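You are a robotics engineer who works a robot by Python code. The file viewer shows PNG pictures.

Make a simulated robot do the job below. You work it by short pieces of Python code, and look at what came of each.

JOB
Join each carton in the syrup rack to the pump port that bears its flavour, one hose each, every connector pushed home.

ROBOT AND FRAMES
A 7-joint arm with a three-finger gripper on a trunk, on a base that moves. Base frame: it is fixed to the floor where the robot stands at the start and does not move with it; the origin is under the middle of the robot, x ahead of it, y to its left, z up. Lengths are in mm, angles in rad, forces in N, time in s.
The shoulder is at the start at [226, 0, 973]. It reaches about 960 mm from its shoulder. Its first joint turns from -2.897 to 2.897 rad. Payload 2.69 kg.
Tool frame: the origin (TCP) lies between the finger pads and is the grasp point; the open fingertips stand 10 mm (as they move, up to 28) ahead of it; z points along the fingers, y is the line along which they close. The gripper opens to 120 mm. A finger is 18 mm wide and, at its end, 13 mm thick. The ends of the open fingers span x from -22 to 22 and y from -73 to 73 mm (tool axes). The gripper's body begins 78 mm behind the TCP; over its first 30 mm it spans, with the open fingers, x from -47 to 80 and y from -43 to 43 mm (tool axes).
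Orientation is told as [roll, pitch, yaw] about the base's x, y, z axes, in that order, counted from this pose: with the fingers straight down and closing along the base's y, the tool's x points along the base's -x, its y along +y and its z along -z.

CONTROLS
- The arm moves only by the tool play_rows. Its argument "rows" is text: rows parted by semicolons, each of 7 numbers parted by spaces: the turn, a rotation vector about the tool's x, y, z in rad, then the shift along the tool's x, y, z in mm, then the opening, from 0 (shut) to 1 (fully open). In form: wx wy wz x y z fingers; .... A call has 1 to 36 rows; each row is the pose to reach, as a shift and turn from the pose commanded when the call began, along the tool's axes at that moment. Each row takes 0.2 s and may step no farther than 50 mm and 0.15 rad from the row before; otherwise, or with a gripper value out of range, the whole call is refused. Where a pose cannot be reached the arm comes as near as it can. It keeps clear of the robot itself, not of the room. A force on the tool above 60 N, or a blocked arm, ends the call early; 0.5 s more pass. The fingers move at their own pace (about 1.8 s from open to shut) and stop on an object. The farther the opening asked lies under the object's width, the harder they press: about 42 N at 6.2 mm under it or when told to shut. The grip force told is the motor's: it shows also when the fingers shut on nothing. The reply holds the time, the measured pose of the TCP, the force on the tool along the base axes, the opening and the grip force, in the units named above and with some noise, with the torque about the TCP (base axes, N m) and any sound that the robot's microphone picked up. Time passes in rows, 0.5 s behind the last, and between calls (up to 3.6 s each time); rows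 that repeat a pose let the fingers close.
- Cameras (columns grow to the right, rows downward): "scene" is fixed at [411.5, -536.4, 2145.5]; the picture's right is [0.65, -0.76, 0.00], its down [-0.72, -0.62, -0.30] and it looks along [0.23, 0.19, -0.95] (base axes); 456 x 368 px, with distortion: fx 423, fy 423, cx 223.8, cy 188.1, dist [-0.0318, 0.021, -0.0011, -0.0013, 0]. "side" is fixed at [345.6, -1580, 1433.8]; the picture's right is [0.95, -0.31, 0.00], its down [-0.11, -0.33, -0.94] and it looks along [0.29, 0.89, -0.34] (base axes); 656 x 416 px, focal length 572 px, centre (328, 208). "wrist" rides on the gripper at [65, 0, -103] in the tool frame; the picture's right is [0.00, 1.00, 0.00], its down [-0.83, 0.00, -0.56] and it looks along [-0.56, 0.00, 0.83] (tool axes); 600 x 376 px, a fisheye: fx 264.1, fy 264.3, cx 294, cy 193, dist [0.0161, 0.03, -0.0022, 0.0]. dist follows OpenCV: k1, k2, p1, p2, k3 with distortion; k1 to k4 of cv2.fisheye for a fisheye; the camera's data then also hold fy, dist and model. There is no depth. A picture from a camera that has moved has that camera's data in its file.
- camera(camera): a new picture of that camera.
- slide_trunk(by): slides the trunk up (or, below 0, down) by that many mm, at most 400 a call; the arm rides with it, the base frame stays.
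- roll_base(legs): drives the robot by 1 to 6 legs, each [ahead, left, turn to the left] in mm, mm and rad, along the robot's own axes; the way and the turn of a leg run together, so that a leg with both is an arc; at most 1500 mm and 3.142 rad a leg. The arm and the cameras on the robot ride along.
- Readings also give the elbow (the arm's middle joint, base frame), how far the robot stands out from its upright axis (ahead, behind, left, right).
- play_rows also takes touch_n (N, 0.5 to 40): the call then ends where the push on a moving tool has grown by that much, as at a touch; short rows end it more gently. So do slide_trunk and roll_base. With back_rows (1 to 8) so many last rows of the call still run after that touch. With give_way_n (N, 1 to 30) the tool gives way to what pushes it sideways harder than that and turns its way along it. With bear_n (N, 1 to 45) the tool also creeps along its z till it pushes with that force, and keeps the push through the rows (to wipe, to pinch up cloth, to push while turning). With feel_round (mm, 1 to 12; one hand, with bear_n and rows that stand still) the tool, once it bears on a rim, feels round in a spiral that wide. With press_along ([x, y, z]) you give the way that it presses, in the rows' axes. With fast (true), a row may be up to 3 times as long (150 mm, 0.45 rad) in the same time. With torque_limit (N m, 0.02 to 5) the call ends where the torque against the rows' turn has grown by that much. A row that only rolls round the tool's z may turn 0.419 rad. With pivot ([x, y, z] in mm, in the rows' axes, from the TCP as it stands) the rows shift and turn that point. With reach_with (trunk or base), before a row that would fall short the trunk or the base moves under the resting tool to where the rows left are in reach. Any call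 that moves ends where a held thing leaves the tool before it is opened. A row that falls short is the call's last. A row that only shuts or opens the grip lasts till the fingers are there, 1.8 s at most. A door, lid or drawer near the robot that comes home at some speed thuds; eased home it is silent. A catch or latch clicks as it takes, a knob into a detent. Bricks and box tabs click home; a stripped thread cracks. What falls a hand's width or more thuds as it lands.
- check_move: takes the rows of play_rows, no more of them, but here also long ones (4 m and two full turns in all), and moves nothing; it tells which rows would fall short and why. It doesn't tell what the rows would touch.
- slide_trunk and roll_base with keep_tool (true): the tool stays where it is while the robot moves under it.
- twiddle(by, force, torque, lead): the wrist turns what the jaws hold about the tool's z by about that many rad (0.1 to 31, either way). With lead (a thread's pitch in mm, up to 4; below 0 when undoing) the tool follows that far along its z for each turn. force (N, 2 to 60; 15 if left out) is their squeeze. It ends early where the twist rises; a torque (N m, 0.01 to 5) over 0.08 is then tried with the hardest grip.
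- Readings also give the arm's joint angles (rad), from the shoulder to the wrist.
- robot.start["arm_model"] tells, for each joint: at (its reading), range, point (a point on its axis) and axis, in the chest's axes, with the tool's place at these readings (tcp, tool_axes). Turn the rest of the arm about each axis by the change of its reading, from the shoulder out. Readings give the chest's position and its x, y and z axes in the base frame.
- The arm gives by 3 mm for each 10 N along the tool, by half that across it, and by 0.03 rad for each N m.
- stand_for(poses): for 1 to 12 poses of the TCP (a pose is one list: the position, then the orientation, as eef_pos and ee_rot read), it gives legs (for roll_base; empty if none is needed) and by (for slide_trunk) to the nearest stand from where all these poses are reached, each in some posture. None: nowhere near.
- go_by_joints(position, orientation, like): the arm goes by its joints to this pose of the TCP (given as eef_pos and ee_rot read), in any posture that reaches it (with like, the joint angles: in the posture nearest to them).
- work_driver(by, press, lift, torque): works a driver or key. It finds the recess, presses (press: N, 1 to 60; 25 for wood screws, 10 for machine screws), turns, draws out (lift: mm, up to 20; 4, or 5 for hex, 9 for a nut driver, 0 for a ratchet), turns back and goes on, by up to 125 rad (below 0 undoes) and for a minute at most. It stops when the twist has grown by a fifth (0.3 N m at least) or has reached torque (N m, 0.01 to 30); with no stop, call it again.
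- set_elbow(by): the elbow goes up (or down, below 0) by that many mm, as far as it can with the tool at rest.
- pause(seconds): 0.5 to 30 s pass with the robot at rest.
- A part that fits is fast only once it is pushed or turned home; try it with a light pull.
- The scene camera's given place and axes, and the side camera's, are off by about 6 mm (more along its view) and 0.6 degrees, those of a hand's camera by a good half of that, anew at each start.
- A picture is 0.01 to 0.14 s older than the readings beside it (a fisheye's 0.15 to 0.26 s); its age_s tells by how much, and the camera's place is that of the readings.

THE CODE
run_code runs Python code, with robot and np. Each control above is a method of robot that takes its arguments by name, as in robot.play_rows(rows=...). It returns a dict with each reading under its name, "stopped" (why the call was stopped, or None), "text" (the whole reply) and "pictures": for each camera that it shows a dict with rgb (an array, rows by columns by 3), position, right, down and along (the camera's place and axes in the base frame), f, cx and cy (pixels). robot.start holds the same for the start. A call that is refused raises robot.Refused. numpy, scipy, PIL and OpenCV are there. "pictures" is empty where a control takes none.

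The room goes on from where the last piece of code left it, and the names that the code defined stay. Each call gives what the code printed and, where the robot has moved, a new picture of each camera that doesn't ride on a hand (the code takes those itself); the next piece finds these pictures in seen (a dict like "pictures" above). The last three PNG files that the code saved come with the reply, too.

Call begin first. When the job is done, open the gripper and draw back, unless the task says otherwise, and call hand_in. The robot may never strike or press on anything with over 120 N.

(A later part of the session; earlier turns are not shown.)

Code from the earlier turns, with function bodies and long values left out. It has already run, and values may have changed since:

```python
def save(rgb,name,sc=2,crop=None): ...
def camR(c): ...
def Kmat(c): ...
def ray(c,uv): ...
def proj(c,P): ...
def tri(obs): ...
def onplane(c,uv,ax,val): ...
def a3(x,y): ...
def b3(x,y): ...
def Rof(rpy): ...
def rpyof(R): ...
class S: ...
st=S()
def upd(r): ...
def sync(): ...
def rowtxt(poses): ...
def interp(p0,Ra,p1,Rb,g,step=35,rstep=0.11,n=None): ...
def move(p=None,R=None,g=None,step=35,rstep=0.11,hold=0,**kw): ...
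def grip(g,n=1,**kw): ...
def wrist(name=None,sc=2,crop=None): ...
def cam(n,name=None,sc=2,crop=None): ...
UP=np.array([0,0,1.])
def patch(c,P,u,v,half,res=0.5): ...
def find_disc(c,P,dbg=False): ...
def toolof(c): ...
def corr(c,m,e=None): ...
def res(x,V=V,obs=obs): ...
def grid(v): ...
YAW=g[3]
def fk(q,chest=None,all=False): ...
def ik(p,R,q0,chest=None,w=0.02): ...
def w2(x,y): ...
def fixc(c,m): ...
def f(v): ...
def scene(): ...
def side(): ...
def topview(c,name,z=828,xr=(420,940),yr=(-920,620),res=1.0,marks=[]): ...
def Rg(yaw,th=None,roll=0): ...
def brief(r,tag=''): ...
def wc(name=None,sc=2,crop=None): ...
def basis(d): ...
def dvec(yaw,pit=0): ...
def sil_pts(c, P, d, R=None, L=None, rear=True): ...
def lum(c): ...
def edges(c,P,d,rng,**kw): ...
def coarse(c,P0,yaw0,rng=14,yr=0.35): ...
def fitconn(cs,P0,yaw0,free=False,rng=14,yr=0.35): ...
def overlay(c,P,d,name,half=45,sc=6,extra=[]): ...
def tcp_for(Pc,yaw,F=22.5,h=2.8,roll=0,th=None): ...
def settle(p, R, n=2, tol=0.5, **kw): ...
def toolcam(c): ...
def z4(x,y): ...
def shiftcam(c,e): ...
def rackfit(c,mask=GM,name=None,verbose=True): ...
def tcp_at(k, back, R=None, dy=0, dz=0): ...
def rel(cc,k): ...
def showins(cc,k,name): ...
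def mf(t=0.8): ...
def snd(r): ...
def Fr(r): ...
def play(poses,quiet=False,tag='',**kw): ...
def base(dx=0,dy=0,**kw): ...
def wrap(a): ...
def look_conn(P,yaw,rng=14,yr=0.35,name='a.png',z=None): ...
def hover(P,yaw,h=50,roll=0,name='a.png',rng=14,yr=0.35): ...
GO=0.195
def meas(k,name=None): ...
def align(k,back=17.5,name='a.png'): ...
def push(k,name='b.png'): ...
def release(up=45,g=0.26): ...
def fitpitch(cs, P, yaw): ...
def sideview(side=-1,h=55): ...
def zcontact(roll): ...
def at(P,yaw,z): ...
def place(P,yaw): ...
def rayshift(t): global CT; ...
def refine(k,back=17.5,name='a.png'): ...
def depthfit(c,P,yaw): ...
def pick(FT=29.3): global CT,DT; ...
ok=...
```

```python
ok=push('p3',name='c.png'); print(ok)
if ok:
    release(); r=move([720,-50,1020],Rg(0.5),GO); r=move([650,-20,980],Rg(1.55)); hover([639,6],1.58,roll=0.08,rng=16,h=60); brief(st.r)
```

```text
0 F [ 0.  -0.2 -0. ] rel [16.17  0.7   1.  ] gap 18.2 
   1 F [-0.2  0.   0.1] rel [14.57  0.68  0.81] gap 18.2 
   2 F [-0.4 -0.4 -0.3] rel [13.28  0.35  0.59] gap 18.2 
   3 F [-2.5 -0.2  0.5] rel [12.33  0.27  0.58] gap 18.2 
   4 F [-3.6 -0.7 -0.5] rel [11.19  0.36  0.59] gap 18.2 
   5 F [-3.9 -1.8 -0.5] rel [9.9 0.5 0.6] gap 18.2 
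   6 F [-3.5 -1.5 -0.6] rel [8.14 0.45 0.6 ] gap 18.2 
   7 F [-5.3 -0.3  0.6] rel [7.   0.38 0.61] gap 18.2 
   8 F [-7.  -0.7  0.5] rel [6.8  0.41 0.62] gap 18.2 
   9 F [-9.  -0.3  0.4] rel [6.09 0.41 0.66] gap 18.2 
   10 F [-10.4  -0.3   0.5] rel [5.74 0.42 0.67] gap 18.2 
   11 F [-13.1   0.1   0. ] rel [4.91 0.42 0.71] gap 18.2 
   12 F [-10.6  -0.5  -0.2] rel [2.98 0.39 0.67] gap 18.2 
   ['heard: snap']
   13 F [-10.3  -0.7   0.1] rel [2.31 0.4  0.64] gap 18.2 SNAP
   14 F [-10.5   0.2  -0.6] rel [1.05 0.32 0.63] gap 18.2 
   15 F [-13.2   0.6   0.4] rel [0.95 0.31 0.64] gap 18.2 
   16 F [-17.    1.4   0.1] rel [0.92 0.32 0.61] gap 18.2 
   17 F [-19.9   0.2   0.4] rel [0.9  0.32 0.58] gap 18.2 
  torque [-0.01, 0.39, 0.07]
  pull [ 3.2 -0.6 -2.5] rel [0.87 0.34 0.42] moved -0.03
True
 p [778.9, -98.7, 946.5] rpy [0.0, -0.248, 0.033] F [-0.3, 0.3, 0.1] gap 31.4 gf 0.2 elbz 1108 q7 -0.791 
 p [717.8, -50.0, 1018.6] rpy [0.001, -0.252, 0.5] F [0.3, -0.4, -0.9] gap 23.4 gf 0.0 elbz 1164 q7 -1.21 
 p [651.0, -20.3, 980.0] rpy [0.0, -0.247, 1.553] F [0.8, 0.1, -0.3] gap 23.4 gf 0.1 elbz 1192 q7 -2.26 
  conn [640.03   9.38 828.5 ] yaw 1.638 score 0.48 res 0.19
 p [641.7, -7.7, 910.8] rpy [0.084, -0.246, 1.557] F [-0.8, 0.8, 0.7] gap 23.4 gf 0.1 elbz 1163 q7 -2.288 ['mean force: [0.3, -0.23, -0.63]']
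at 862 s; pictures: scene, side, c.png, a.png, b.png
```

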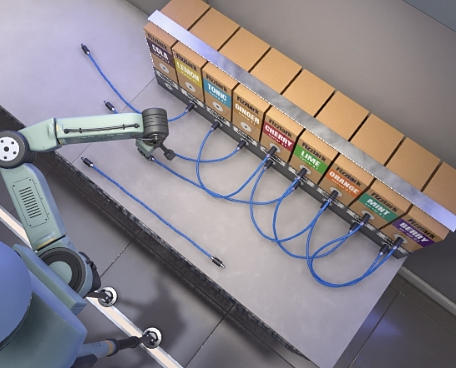

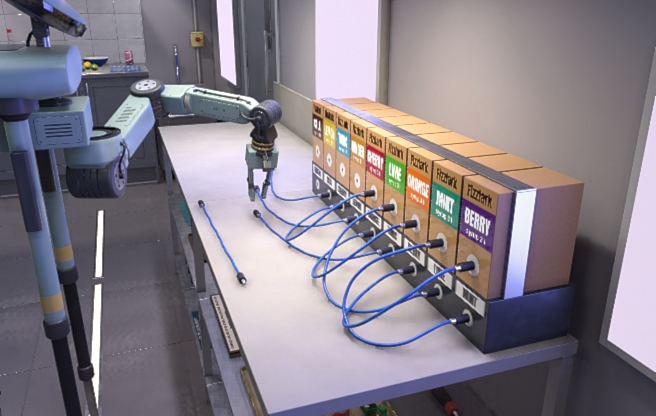

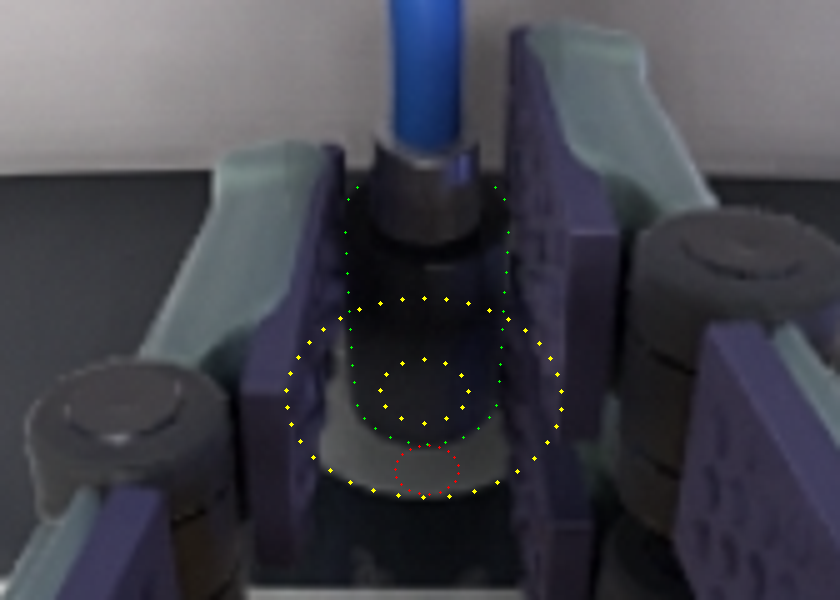

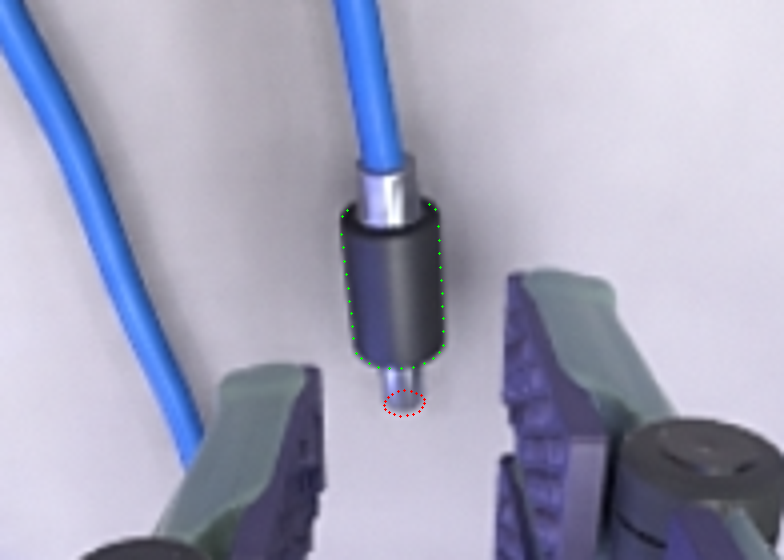

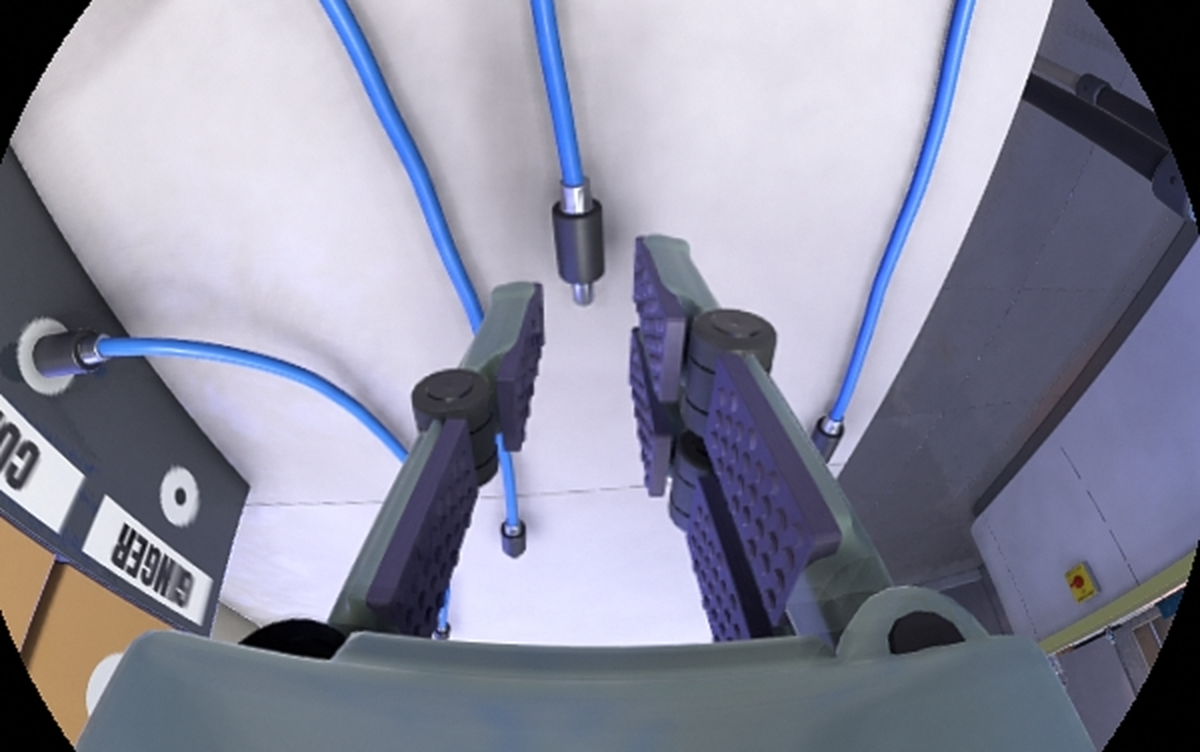

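```python
ok=pick()
if ok:
    for P,yw,z in [([575,-70],1.6,872),([565,-110],1.5,900),([590,-125],1.3,1010),([680,-115],0.8,1030)]:
        r=move(*at(P,yw,z),step=10,rstep=0.07,hold=2,touch_n=6,quiet=True); print(P,r['mean force'] if 'mean force' in r else r['force'],r['stopped'])
        if r['stopped']: break
    save(side()['rgb'],'b.png',5,(230,130,450,320))
```

```text
conn [638.12   9.43 828.5 ] yaw 1.640 score 0.49 res 0.18
  touch z 850.3 -> 851.0 (852.2) [0.4, 0.3, 2.3] tool [-10.24  -0.64  26.97] free [-9.21 -0.63 25.47] fwd 29.31 dyaw -0.001 sc 0.44 res 0.18
held: gap 17.9 gf 33.4 CT [-9.72 -0.6  26.22]
[575, -70] [-0.02, 0.05, -0.51] None
[565, -110] [-0.23, 0.52, 0.11] None
[590, -125] [-0.2, 0.23, -0.13] None
[680, -115] [0.29, 0.01, -0.13] None
at 890 s; pictures: scene, side, a.png, b.png
```

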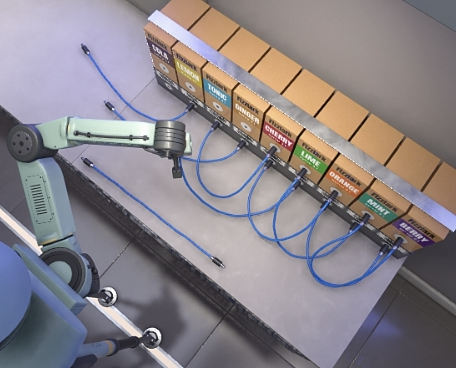

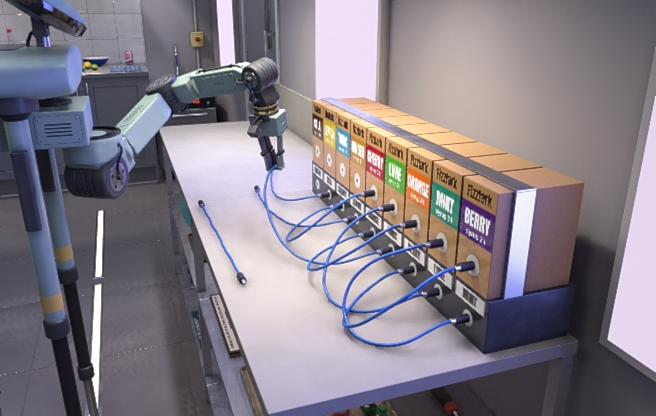

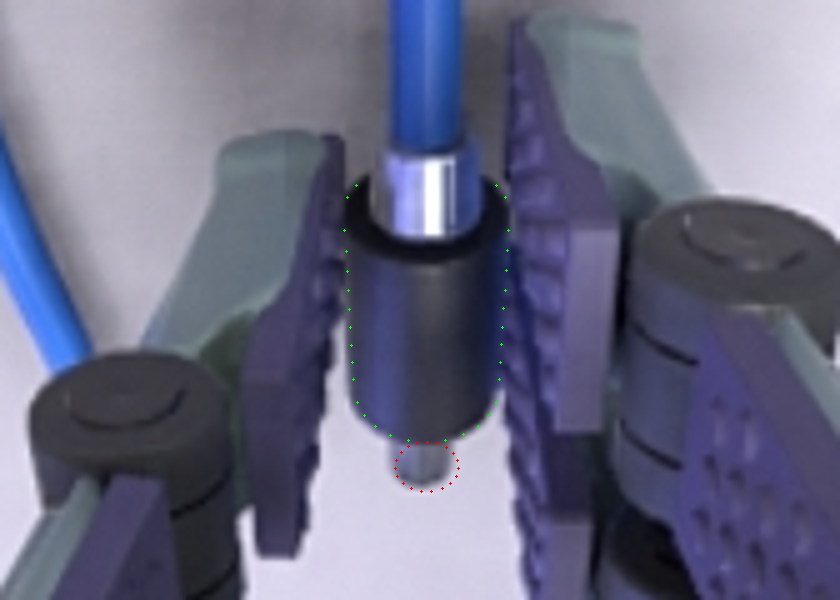

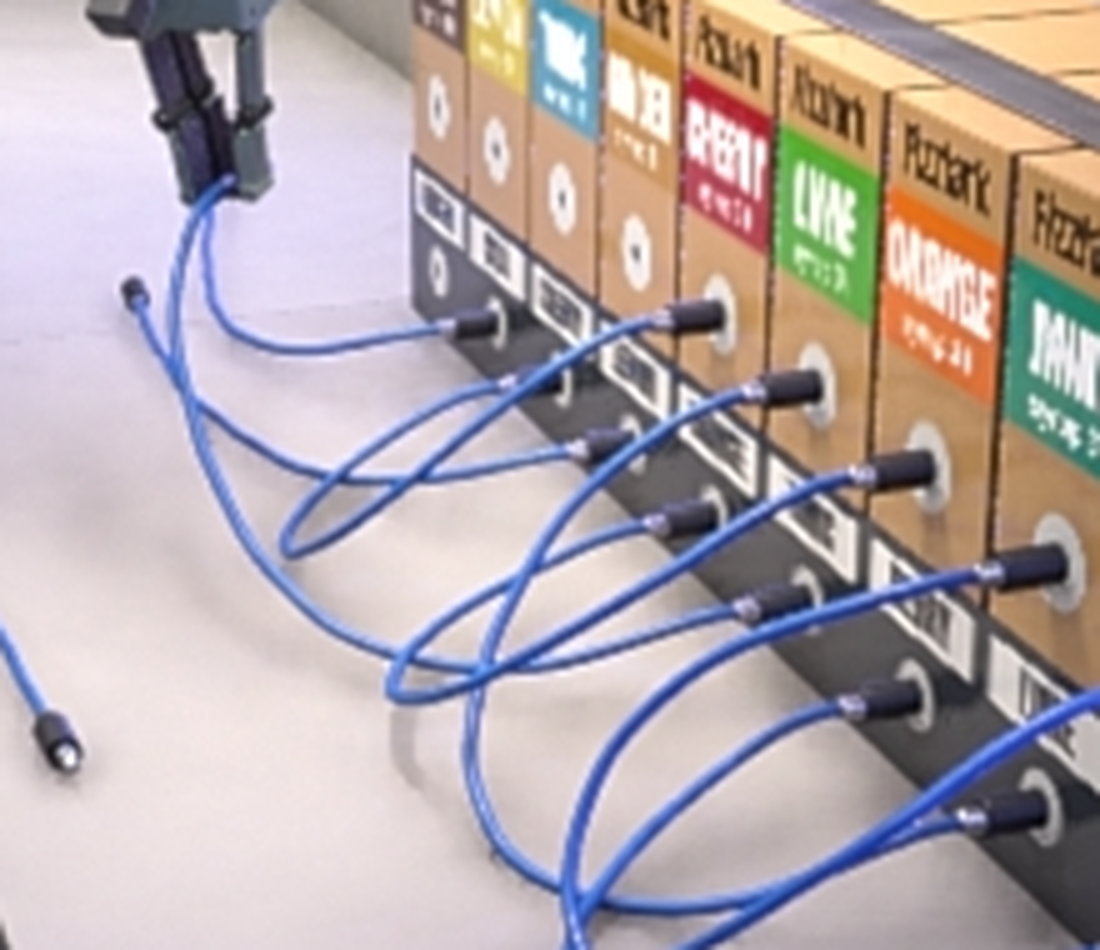

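```python
r=move(tcp_at('c3',45,dz=5),Rg(YAW),step=10,rstep=0.07,hold=2,touch_n=6)
if not r['stopped']:
    ok=align('c3',name='b.png'); print(ok,st.F0); wc('c.png')
    save(side()['rgb'],'a.png',5,(230,130,450,320))
```

```text
p [797.0, -100.8, 1001.5] rpy [0.002, -0.251, 0.035] F [-1.2, -0.2, -0.4] gap 17.9 gf 34.2 elbz 1118 q7 -0.738 ['mean force: [0.35, -0.29, -0.36]']
  far [38.01 -1.28  0.89] [ 0.01 -0.  ] 315
  near [21.15  1.08  1.92] [-0. -0.] 233
  near [17.7   0.81  0.65] [-0. -0.] 230
True [-0.08 -0.12 -0.22]
at 900 s; pictures: scene, side, b.png, c.png, a.png
```

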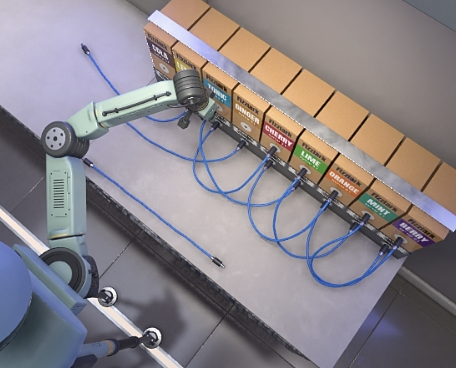

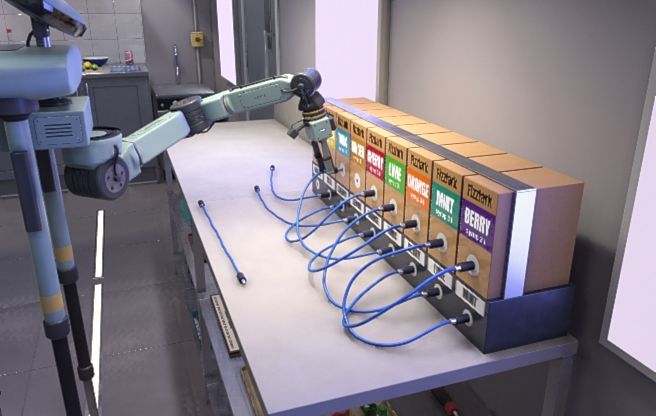

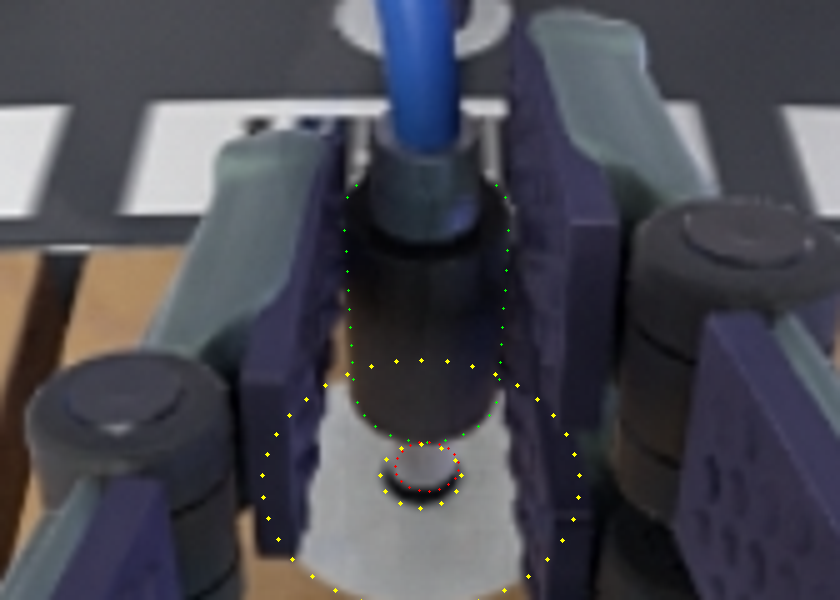

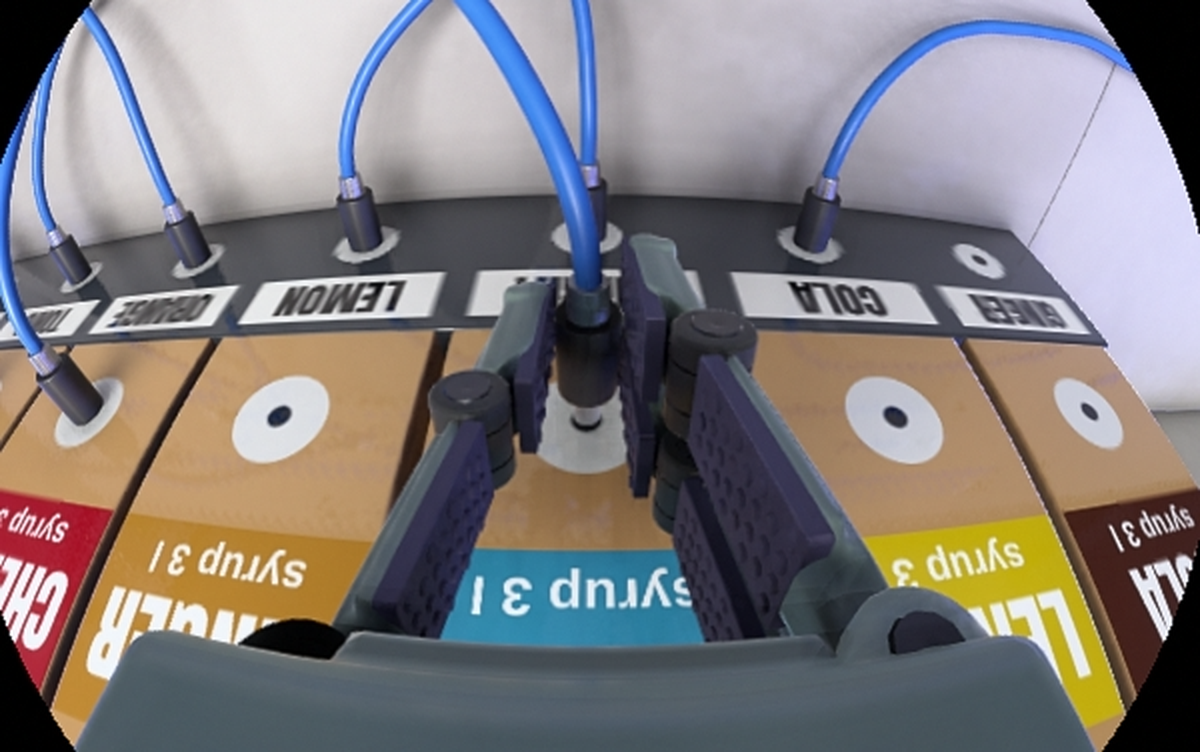

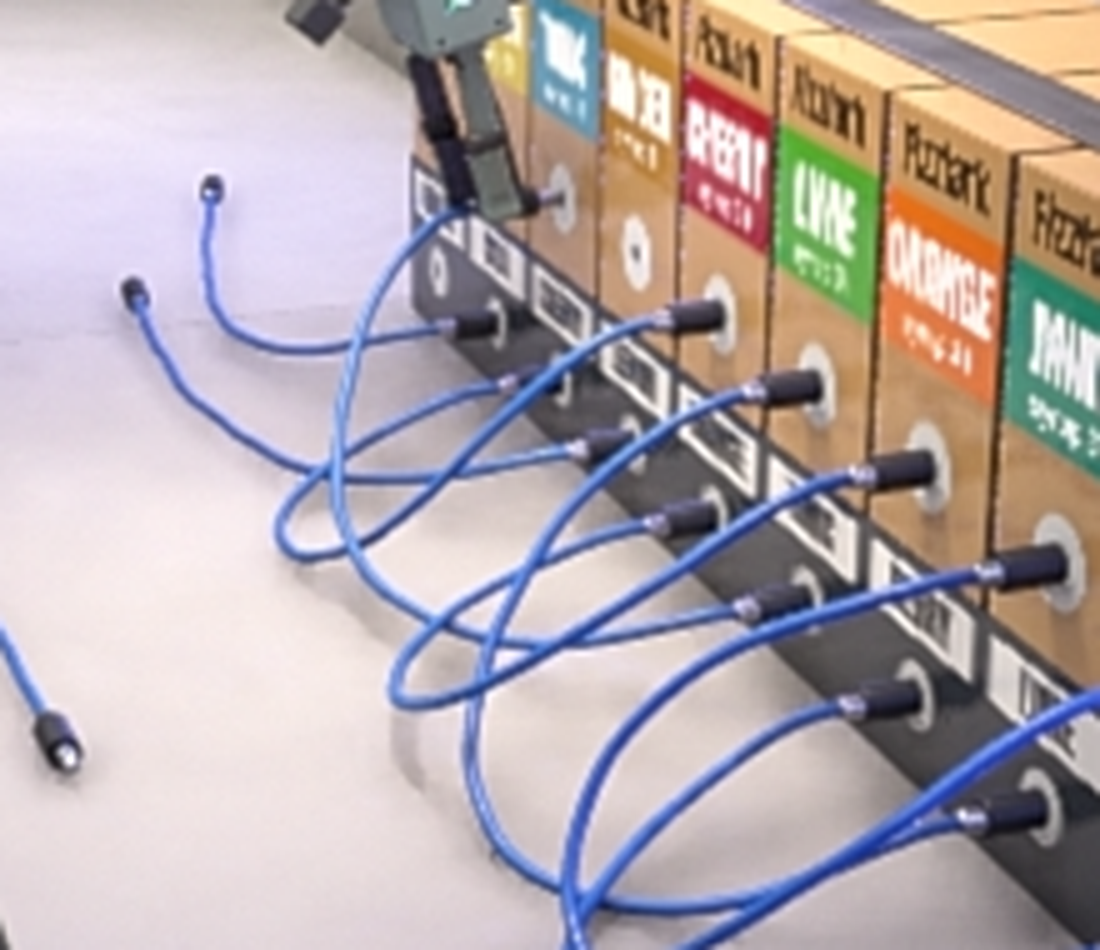

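```python
ok=push('c3',name='c.png'); print(ok)
if ok:
    release(); r=move([680,-200,1070],Rg(-0.5),GO); r=move([540,-380,980],Rg(-1.45)); hover([520,-396],-1.51,roll=0.08); brief(st.r); print(st.r['elbow'])
```

```text
0 F [ 0.1  0.1 -0.4] rel [16.27  0.63  0.54] gap 17.9 
   1 F [-0.2  0.1  0.4] rel [14.66  0.7   0.45] gap 17.9 
   2 F [-0.6  0.1  0.5] rel [13.4   0.71  0.97] gap 17.9 
   3 F [-2.2 -0.1  0.6] rel [12.61  0.71  0.99] gap 17.9 
   4 F [-2.9  0.4 -0.2] rel [12.07  0.69  1.03] gap 17.9 
   5 F [-4.   0.8  0.4] rel [11.71  0.72  0.95] gap 17.9 
   6 F [-3.3  1.3  1. ] rel [9.57 0.69 0.98] gap 17.9 
   7 F [-3.7  0.5  0.8] rel [8.24 0.73 0.99] gap 17.9 
   8 F [-5.7  0.2 -0.1] rel [7.52 0.81 1.04] gap 17.9 
   9 F [-7.   0.6 -0.1] rel [7.   0.72 1.03] gap 17.9 
   10 F [-11.1  -0.2   1.3] rel [6.13 0.89 1.04] gap 17.9 
   11 F [-11.9   1.3   1.6] rel [5.77 0.73 1.03] gap 17.9 
   12 F [-13.8   0.7   1.3] rel [5.22 0.77 1.1 ] gap 17.9 
   ['heard: snap']
   13 F [-10.2   0.9   0.6] rel [2.74 0.76 1.07] gap 17.9 SNAP
   14 F [-9.7  0.8  1.3] rel [1.59 0.75 1.07] gap 17.9 
   15 F [-14.4   0.6  -0.4] rel [1.35 0.71 1.06] gap 17.9 
   16 F [-19.7   1.4   0.6] rel [1.31 0.75 0.98] gap 17.9 
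  torque [-0.02, 0.39, 0.14]
  pull [3.7 0.4 0.4] rel [1.42 0.75 0.89] moved 0.11
True
 p [777.0, -99.4, 1054.8] rpy [0.003, -0.252, 0.028] F [-0.4, 0.8, -0.4] gap 31.6 gf 0.1 elbz 1146 q7 -0.731 
 p [677.5, -199.0, 1070.7] rpy [-0.004, -0.254, -0.499] F [-0.2, 0.7, 0.5] gap 23.7 gf 0.1 elbz 1142 q7 -0.559 
 p [541.3, -380.8, 980.4] rpy [0.003, -0.245, -1.449] F [0.5, 0.0, 0.2] gap 23.7 gf 0.0 elbz 1088 q7 -0.218 
  conn [ 520.36 -393.68  828.5 ] yaw -1.515 score 0.46 res 0.13
 p [516.6, -382.6, 902.7] rpy [0.075, -0.251, -1.529] F [0.2, -0.2, 0.7] gap 23.7 gf 0.2 elbz 1057 q7 -0.241 ['mean force: [-0.33, -0.17, -0.75]']
[538.0, 30.5, 1056.8]
at 922 s; pictures: scene, side, c.png, a.png, b.png
```

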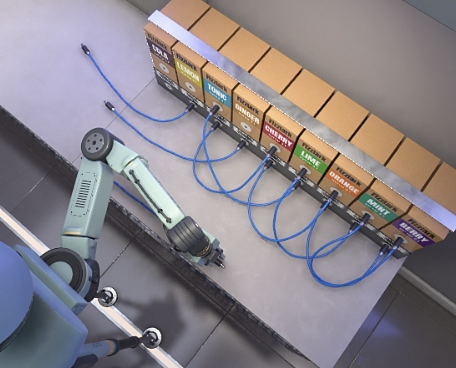

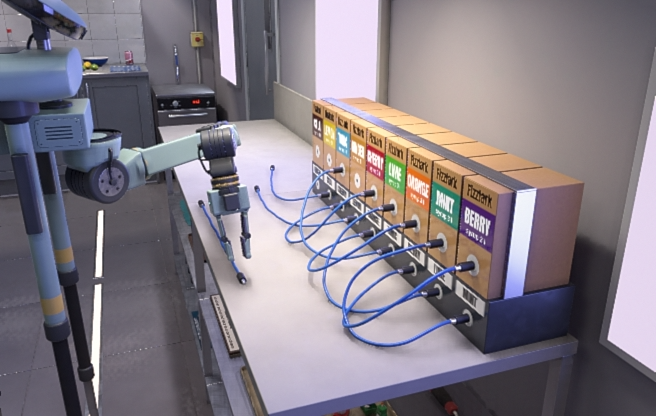

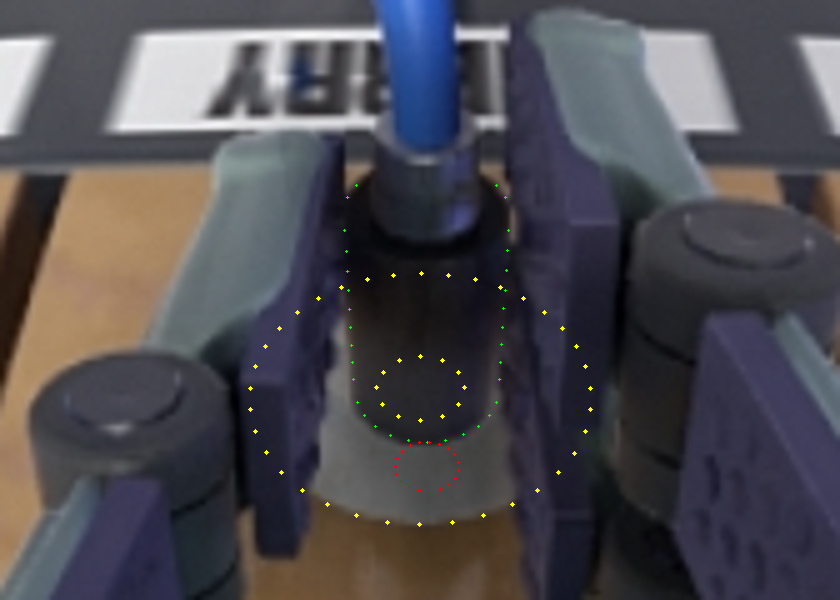

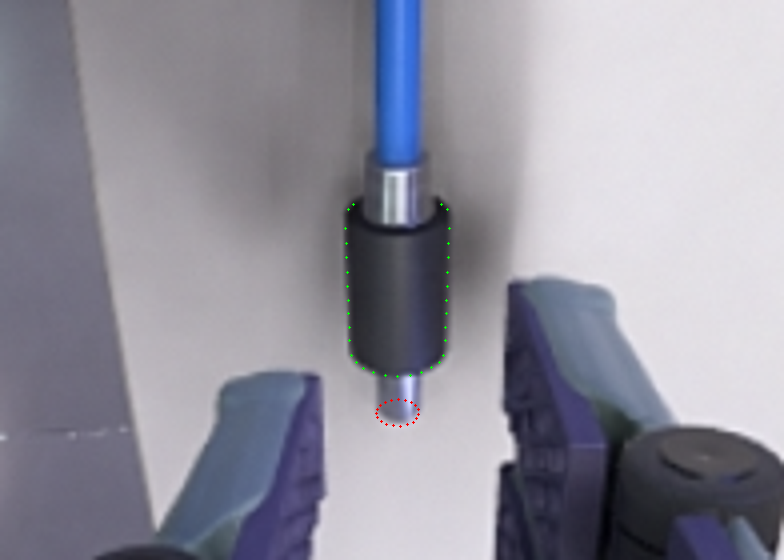

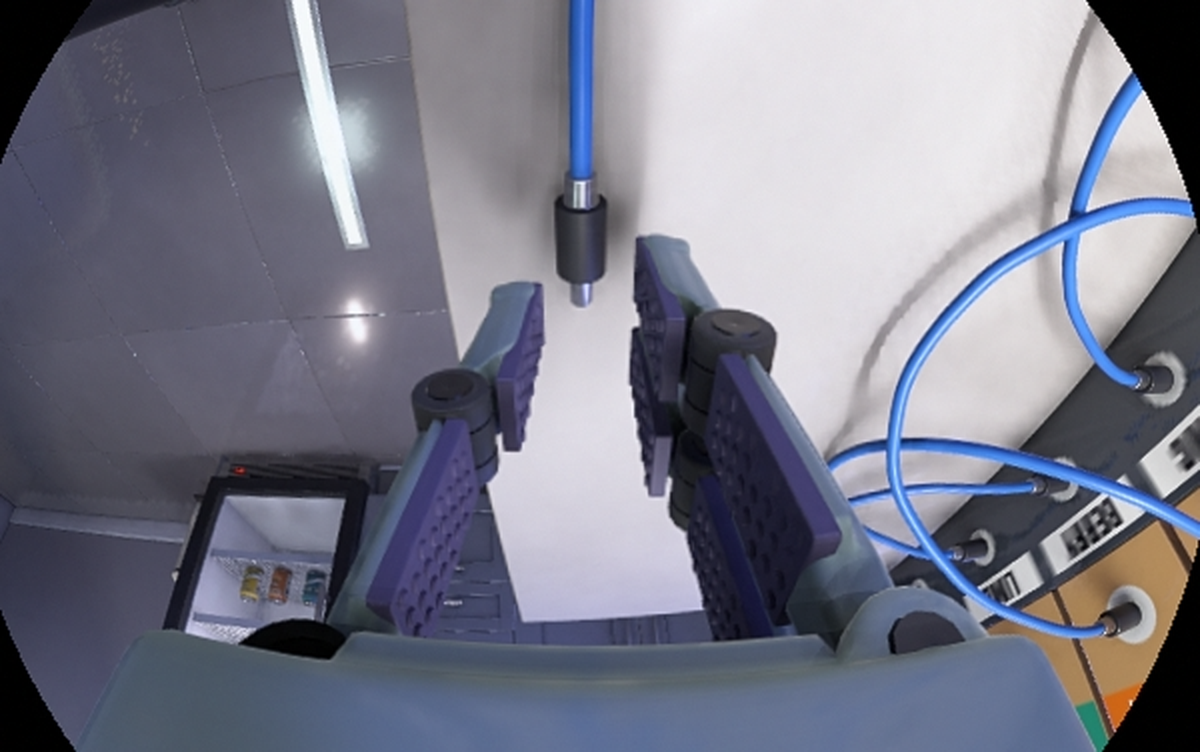

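```python
ok=pick()
if ok:
    for P,yw,z in [([545,-395],-1.45,940),([620,-370],-1.3,1020),([730,-320],-0.9,1045),([780,-235],-0.35,1035)]:
        r=move(*at(P,yw,z),step=12,rstep=0.07,quiet=True)
    r=move(tcp_at('c4',50,dz=8),Rg(YAW),step=12,rstep=0.07)
    ok=align('c4',name='b.png'); print(ok); topview(scene(),'c.png')
```

```text
conn [ 520.24 -393.5   828.5 ] yaw -1.502 score 0.48 res 0.16
  touch z 851.6 -> 852.3 (852.2) [0.1, 2.6] tool [-9.75 -1.58 26.89] free [-9.84 -1.58 27.01] fwd 29.56 dyaw 0.003 sc 0.44 res 0.19
held: gap 18.1 gf 35.3 CT [-9.8  -0.6  26.95]
 p [793.4, -211.8, 1003.9] rpy [0.002, -0.252, 0.032] F [-0.4, 0.6, 0.4] gap 18.1 gf 35.2 elbz 1134 q7 -0.934 
  far [39.16  0.59  0.51] [ 0. -0.] 264
  near [19.97  0.84  1.13] [ 0. -0.] 212
  near [18.03 -0.11  1.07] [ 0. -0.] 213
  near [17.19  0.52  0.95] [ 0. -0.] 220
True
at 948 s; pictures: scene, side, a.png, b.png, c.png
```

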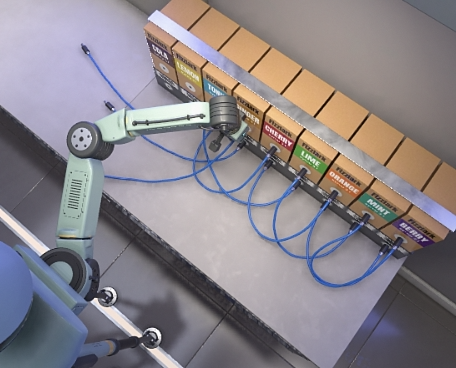

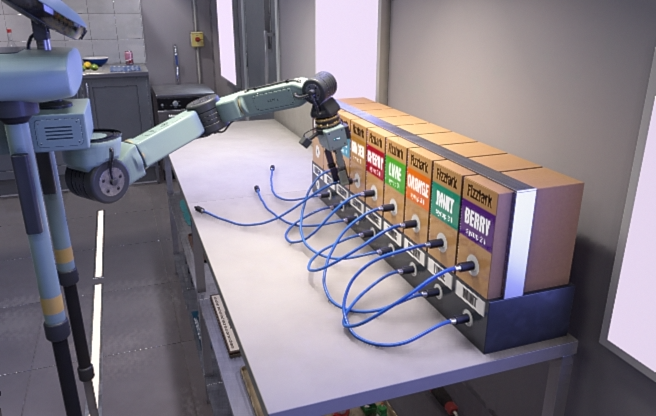

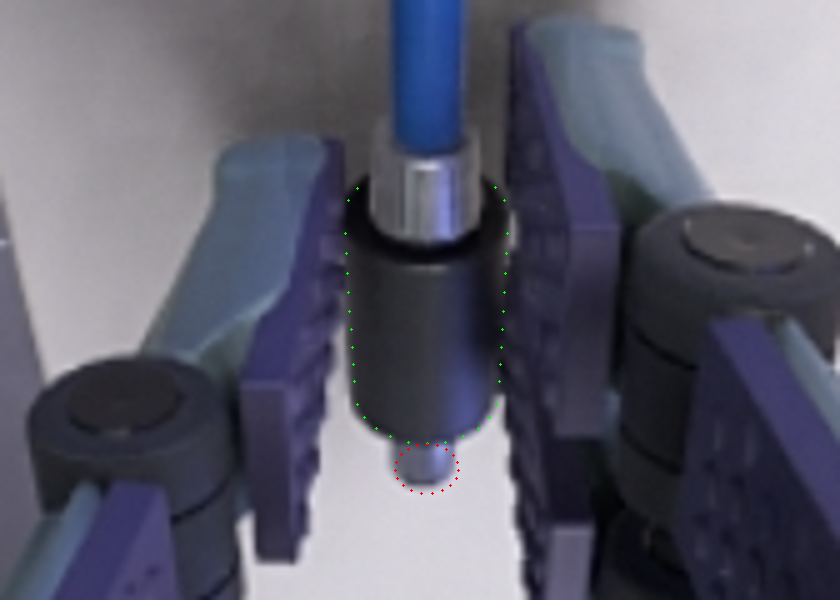

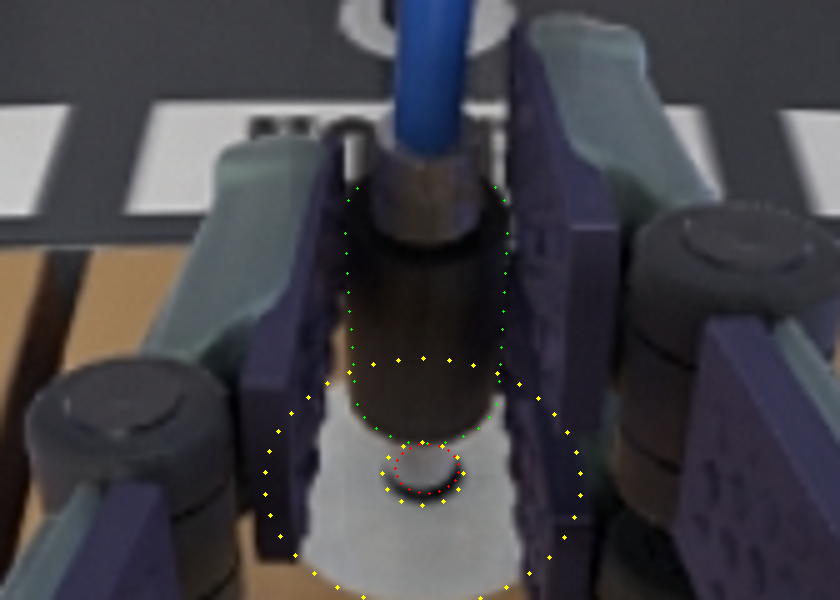

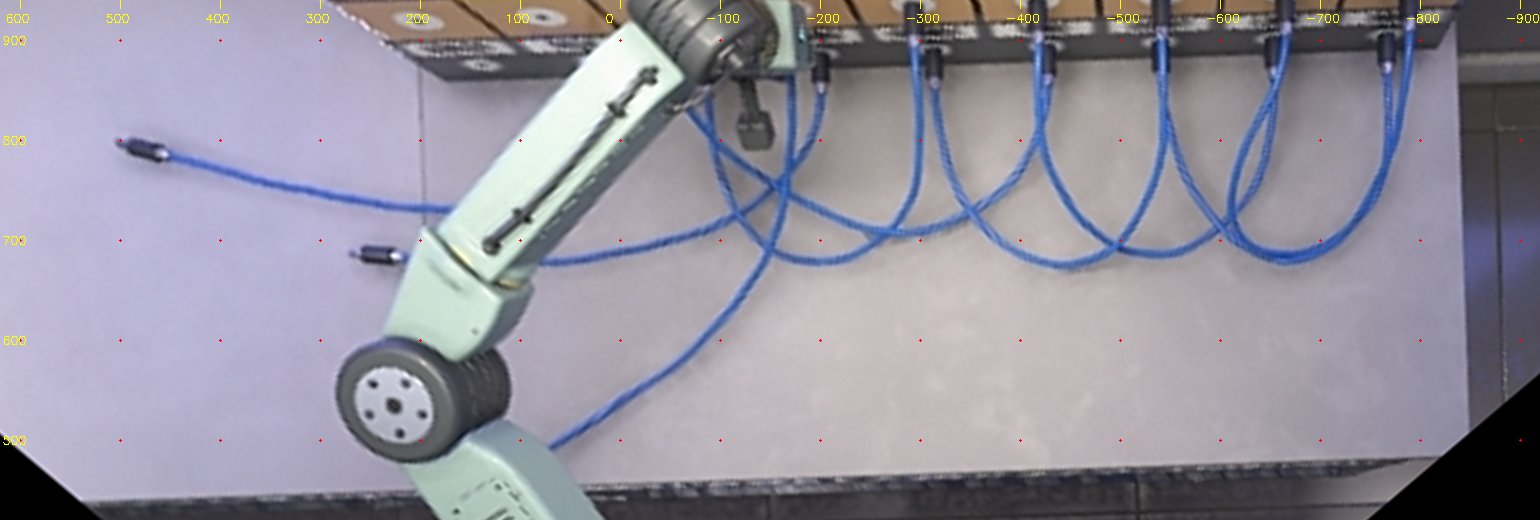

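```python
ok=push('c4',name='a.png'); print(ok)
if ok:
    release(); r=move([640,-330,1070],Rg(0.3),GO); topview(scene(),'c.png',xr=(400,700),yr=(-150,300),res=0.6); print(st.r['stands out'])
```

```text
0 F [ 0.3  0.4 -0. ] rel [17.23  0.5   0.99] gap 18.1 
   1 F [ 0.3  0.2 -0.2] rel [15.26  0.3   0.93] gap 18.1 
   2 F [-0.5  0.3 -0.1] rel [13.1   0.93  0.86] gap 18.1 
   3 F [-2.   1.1  0.1] rel [12.22  0.98  0.88] gap 18.1 
   4 F [-3.8  1.6  0.1] rel [11.19  0.89  0.9 ] gap 18.1 
   5 F [-5.1  2.  -0.5] rel [10.48  0.87  0.92] gap 18.1 
   6 F [-3.5  1.7 -0.5] rel [9.02 0.82 0.91] gap 18.1 
   7 F [-5.1  2.1  0.1] rel [7.06 0.83 0.92] gap 18.1 
   8 F [-6.1  1.7 -0.3] rel [6.88 0.83 0.93] gap 18.1 
   9 F [-8.4  1.6  1.5] rel [6.07 0.87 0.9 ] gap 18.1 
   10 F [-9.6  2.4  0. ] rel [5.74 0.85 0.96] gap 18.1 
   11 F [-12.    1.2   1.1] rel [5.11 0.85 0.97] gap 18.1 
   12 F [-10.9   2.2   1.1] rel [2.74 0.83 0.89] gap 18.1 
   ['heard: snap']
   13 F [-9.8  2.1 -0.6] rel [1.7  0.8  0.91] gap 18.1 SNAP
   14 F [-10.8   2.4   0.7] rel [0.91 0.76 0.89] gap 18.1 
   15 F [-14.6   1.9   0.4] rel [0.86 0.73 0.84] gap 18.1 
   16 F [-17.3   2.8   0.4] rel [0.8  0.66 0.77] gap 18.1 
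   17 F [-19.    2.   -1.3] rel [0.78 0.64 0.75] gap 18.1 
  torque [0.01, 0.43, 0.11]
  pull [5.8 1.  0. ] rel [0.88 0.7  0.58] moved 0.10
True
 p [784.1, -212.0, 1055.5] rpy [0.003, -0.254, 0.031] F [-0.2, 0.8, 0.2] gap 31.2 gf 0.1 elbz 1160 q7 -0.916 
 p [641.4, -331.3, 1070.7] rpy [-0.002, -0.249, 0.298] F [0.0, -0.8, -0.8] gap 23.6 gf 0.0 elbz 1210 q7 -1.651 
[666.0, 306.0, 306.0, 306.0]
at 970 s; pictures: scene, side, a.png, c.png
```

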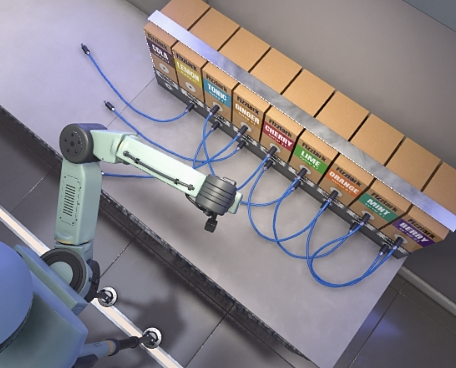

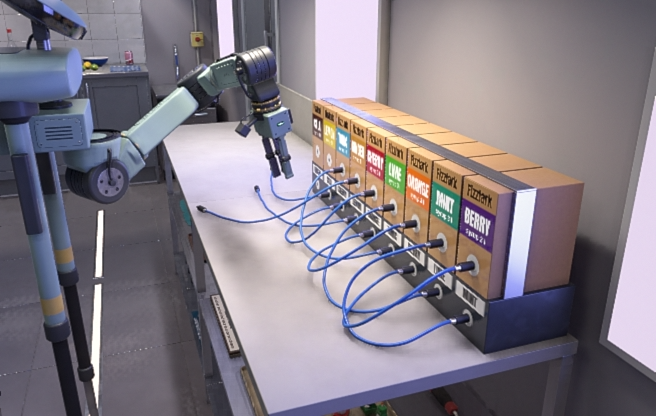

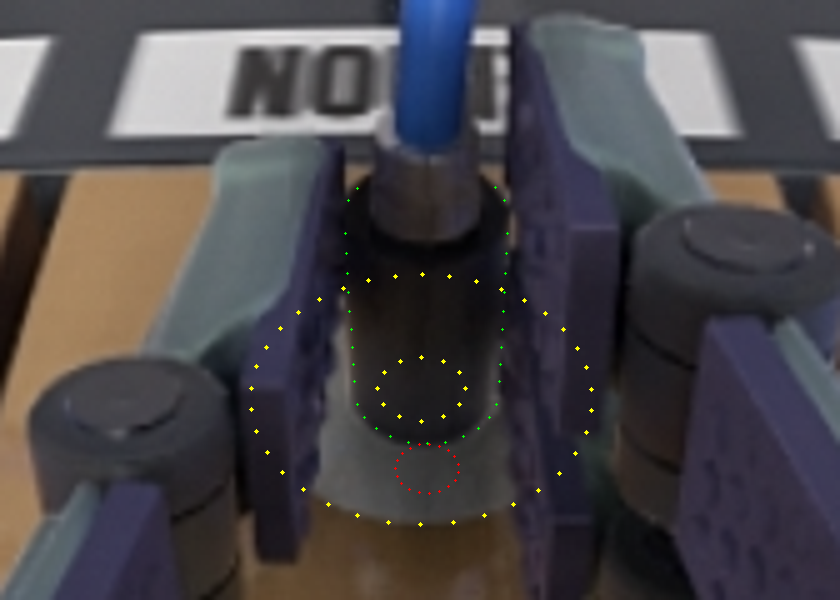

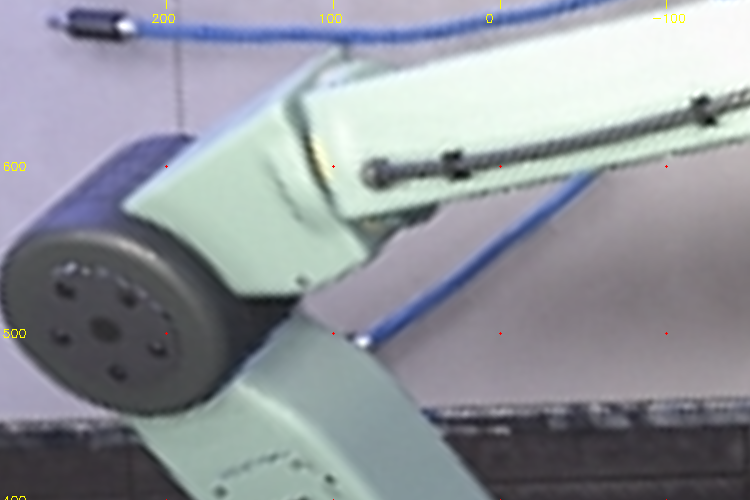

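```python
r=move([620,-80,1040],Rg(1.2),GO)
p,R=tcp_for(np.array([486,100,828.5]),2.05,roll=0.08)
print(robot.check_move(rows=rowtxt(interp(st.cp,st.cR,p+[0,0,70],R,GO)+[(p,R,GO)]))['text'])
r=move(p+[10,-15,120],R,GO); print(r['joint angles'],r['elbow'])
hover([486,100],2.05,roll=0.08,rng=16,h=65); brief(st.r)
```

```text
p [620.0, -79.1, 1039.2] rpy [0.0, -0.245, 1.206] F [-0.3, -1.0, 0.4] gap 23.6 gf 0.0 elbz 1192 q7 -2.084 
every row is in reach
 p [503.6, 72.4, 974.2] rpy [0.085, -0.251, 2.025] F [-0.3, -0.7, -0.3] gap 23.6 gf 0.2 elbz 1168 q7 -2.524 
[-1.688, 1.941, 1.262, 2.129, -1.969, -1.871, -2.524] [216.1, 172.8, 1168.0]
  conn [486.4  100.22 828.5 ] yaw 1.998 score 0.47 res 0.15
 p [494.1, 86.7, 917.8] rpy [0.085, -0.25, 2.034] F [-1.0, -0.5, 0.0] gap 23.6 gf 0.1 elbz 1142 q7 -2.524 ['mean force: [0.08, 0.52, -0.86]']
at 976 s; pictures: scene, side, a.png, b.png
```

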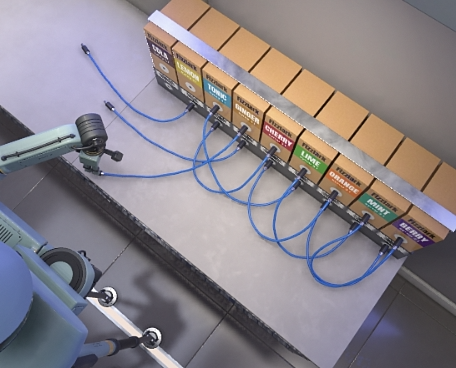

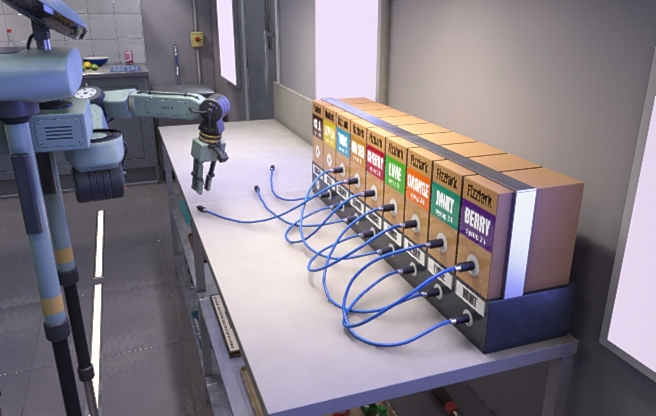

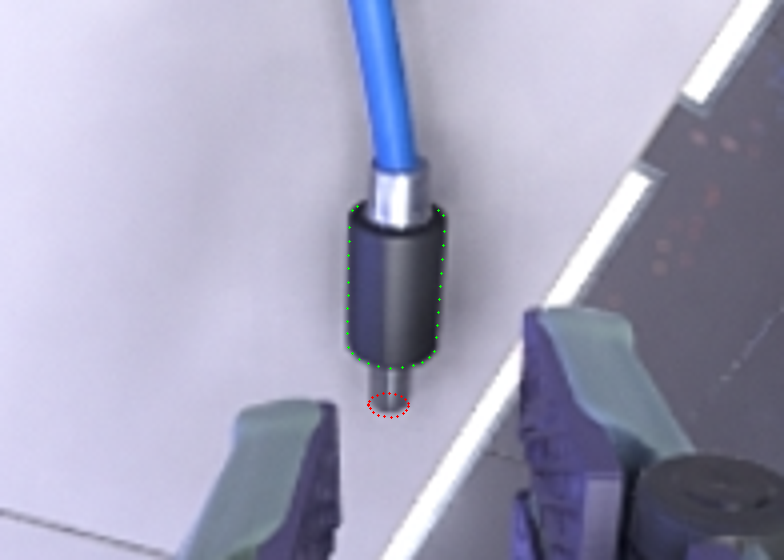

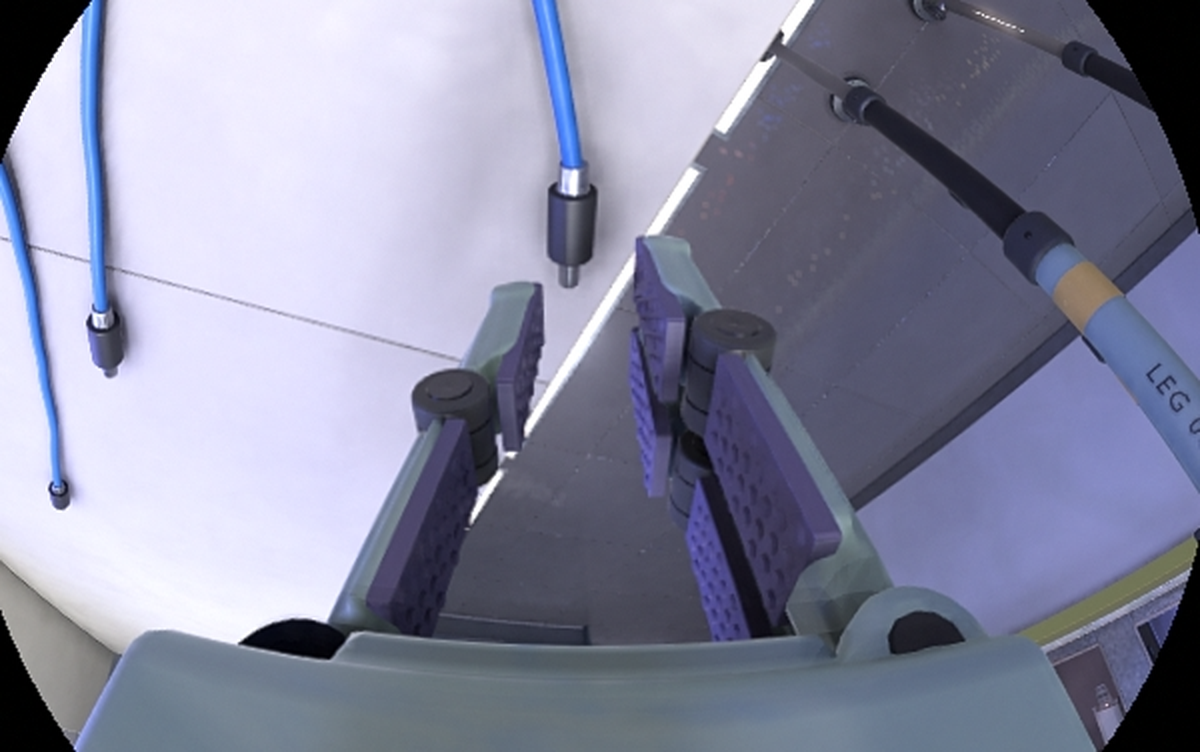

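```python
ok=pick()
if ok:
    r=move(*at([540,105],1.85,915),step=12,quiet=True)
    r=move(*at([680,160],1.1,935),step=15,rstep=0.07,quiet=True)
    r=base(0,200,keep_tool=True)
    r=move(tcp_at('p1',62,dz=18),Rg(YAW),step=12,rstep=0.07)
    ok=align('p1',name='b.png'); print(ok); wc('c.png')
```

```text
conn [487.34  99.72 828.5 ] yaw 1.998 score 0.47 res 0.13
  touch z 851.1 -> 851.7 (852.2) [0.1, 2.3] tool [-10.33  -0.39  27.18] free [-9.85 -0.39 26.47] fwd 29.81 dyaw 0.008 sc 0.43 res 0.14
held: gap 18.1 gf 34.0 CT [-10.09  -0.6   26.82]
base [-3.4, 38.0, 0.012] [671.9, 144.5, 936.0] []
 p [771.6, 118.0, 904.0] rpy [0.0, -0.252, 0.034] F [0.9, -0.7, 0.0] gap 18.1 gf 34.2 elbz 1083 q7 -0.775 
  far [40.31  1.22  0.74] [ 0.01 -0.01] 98
  near [20.01 -1.65 -0.15] [-0.  0.] 83
  near [18.52  0.19  1.24] [0. 0.] 84
True
at 1003 s; pictures: scene, side, a.png, b.png, c.png
```

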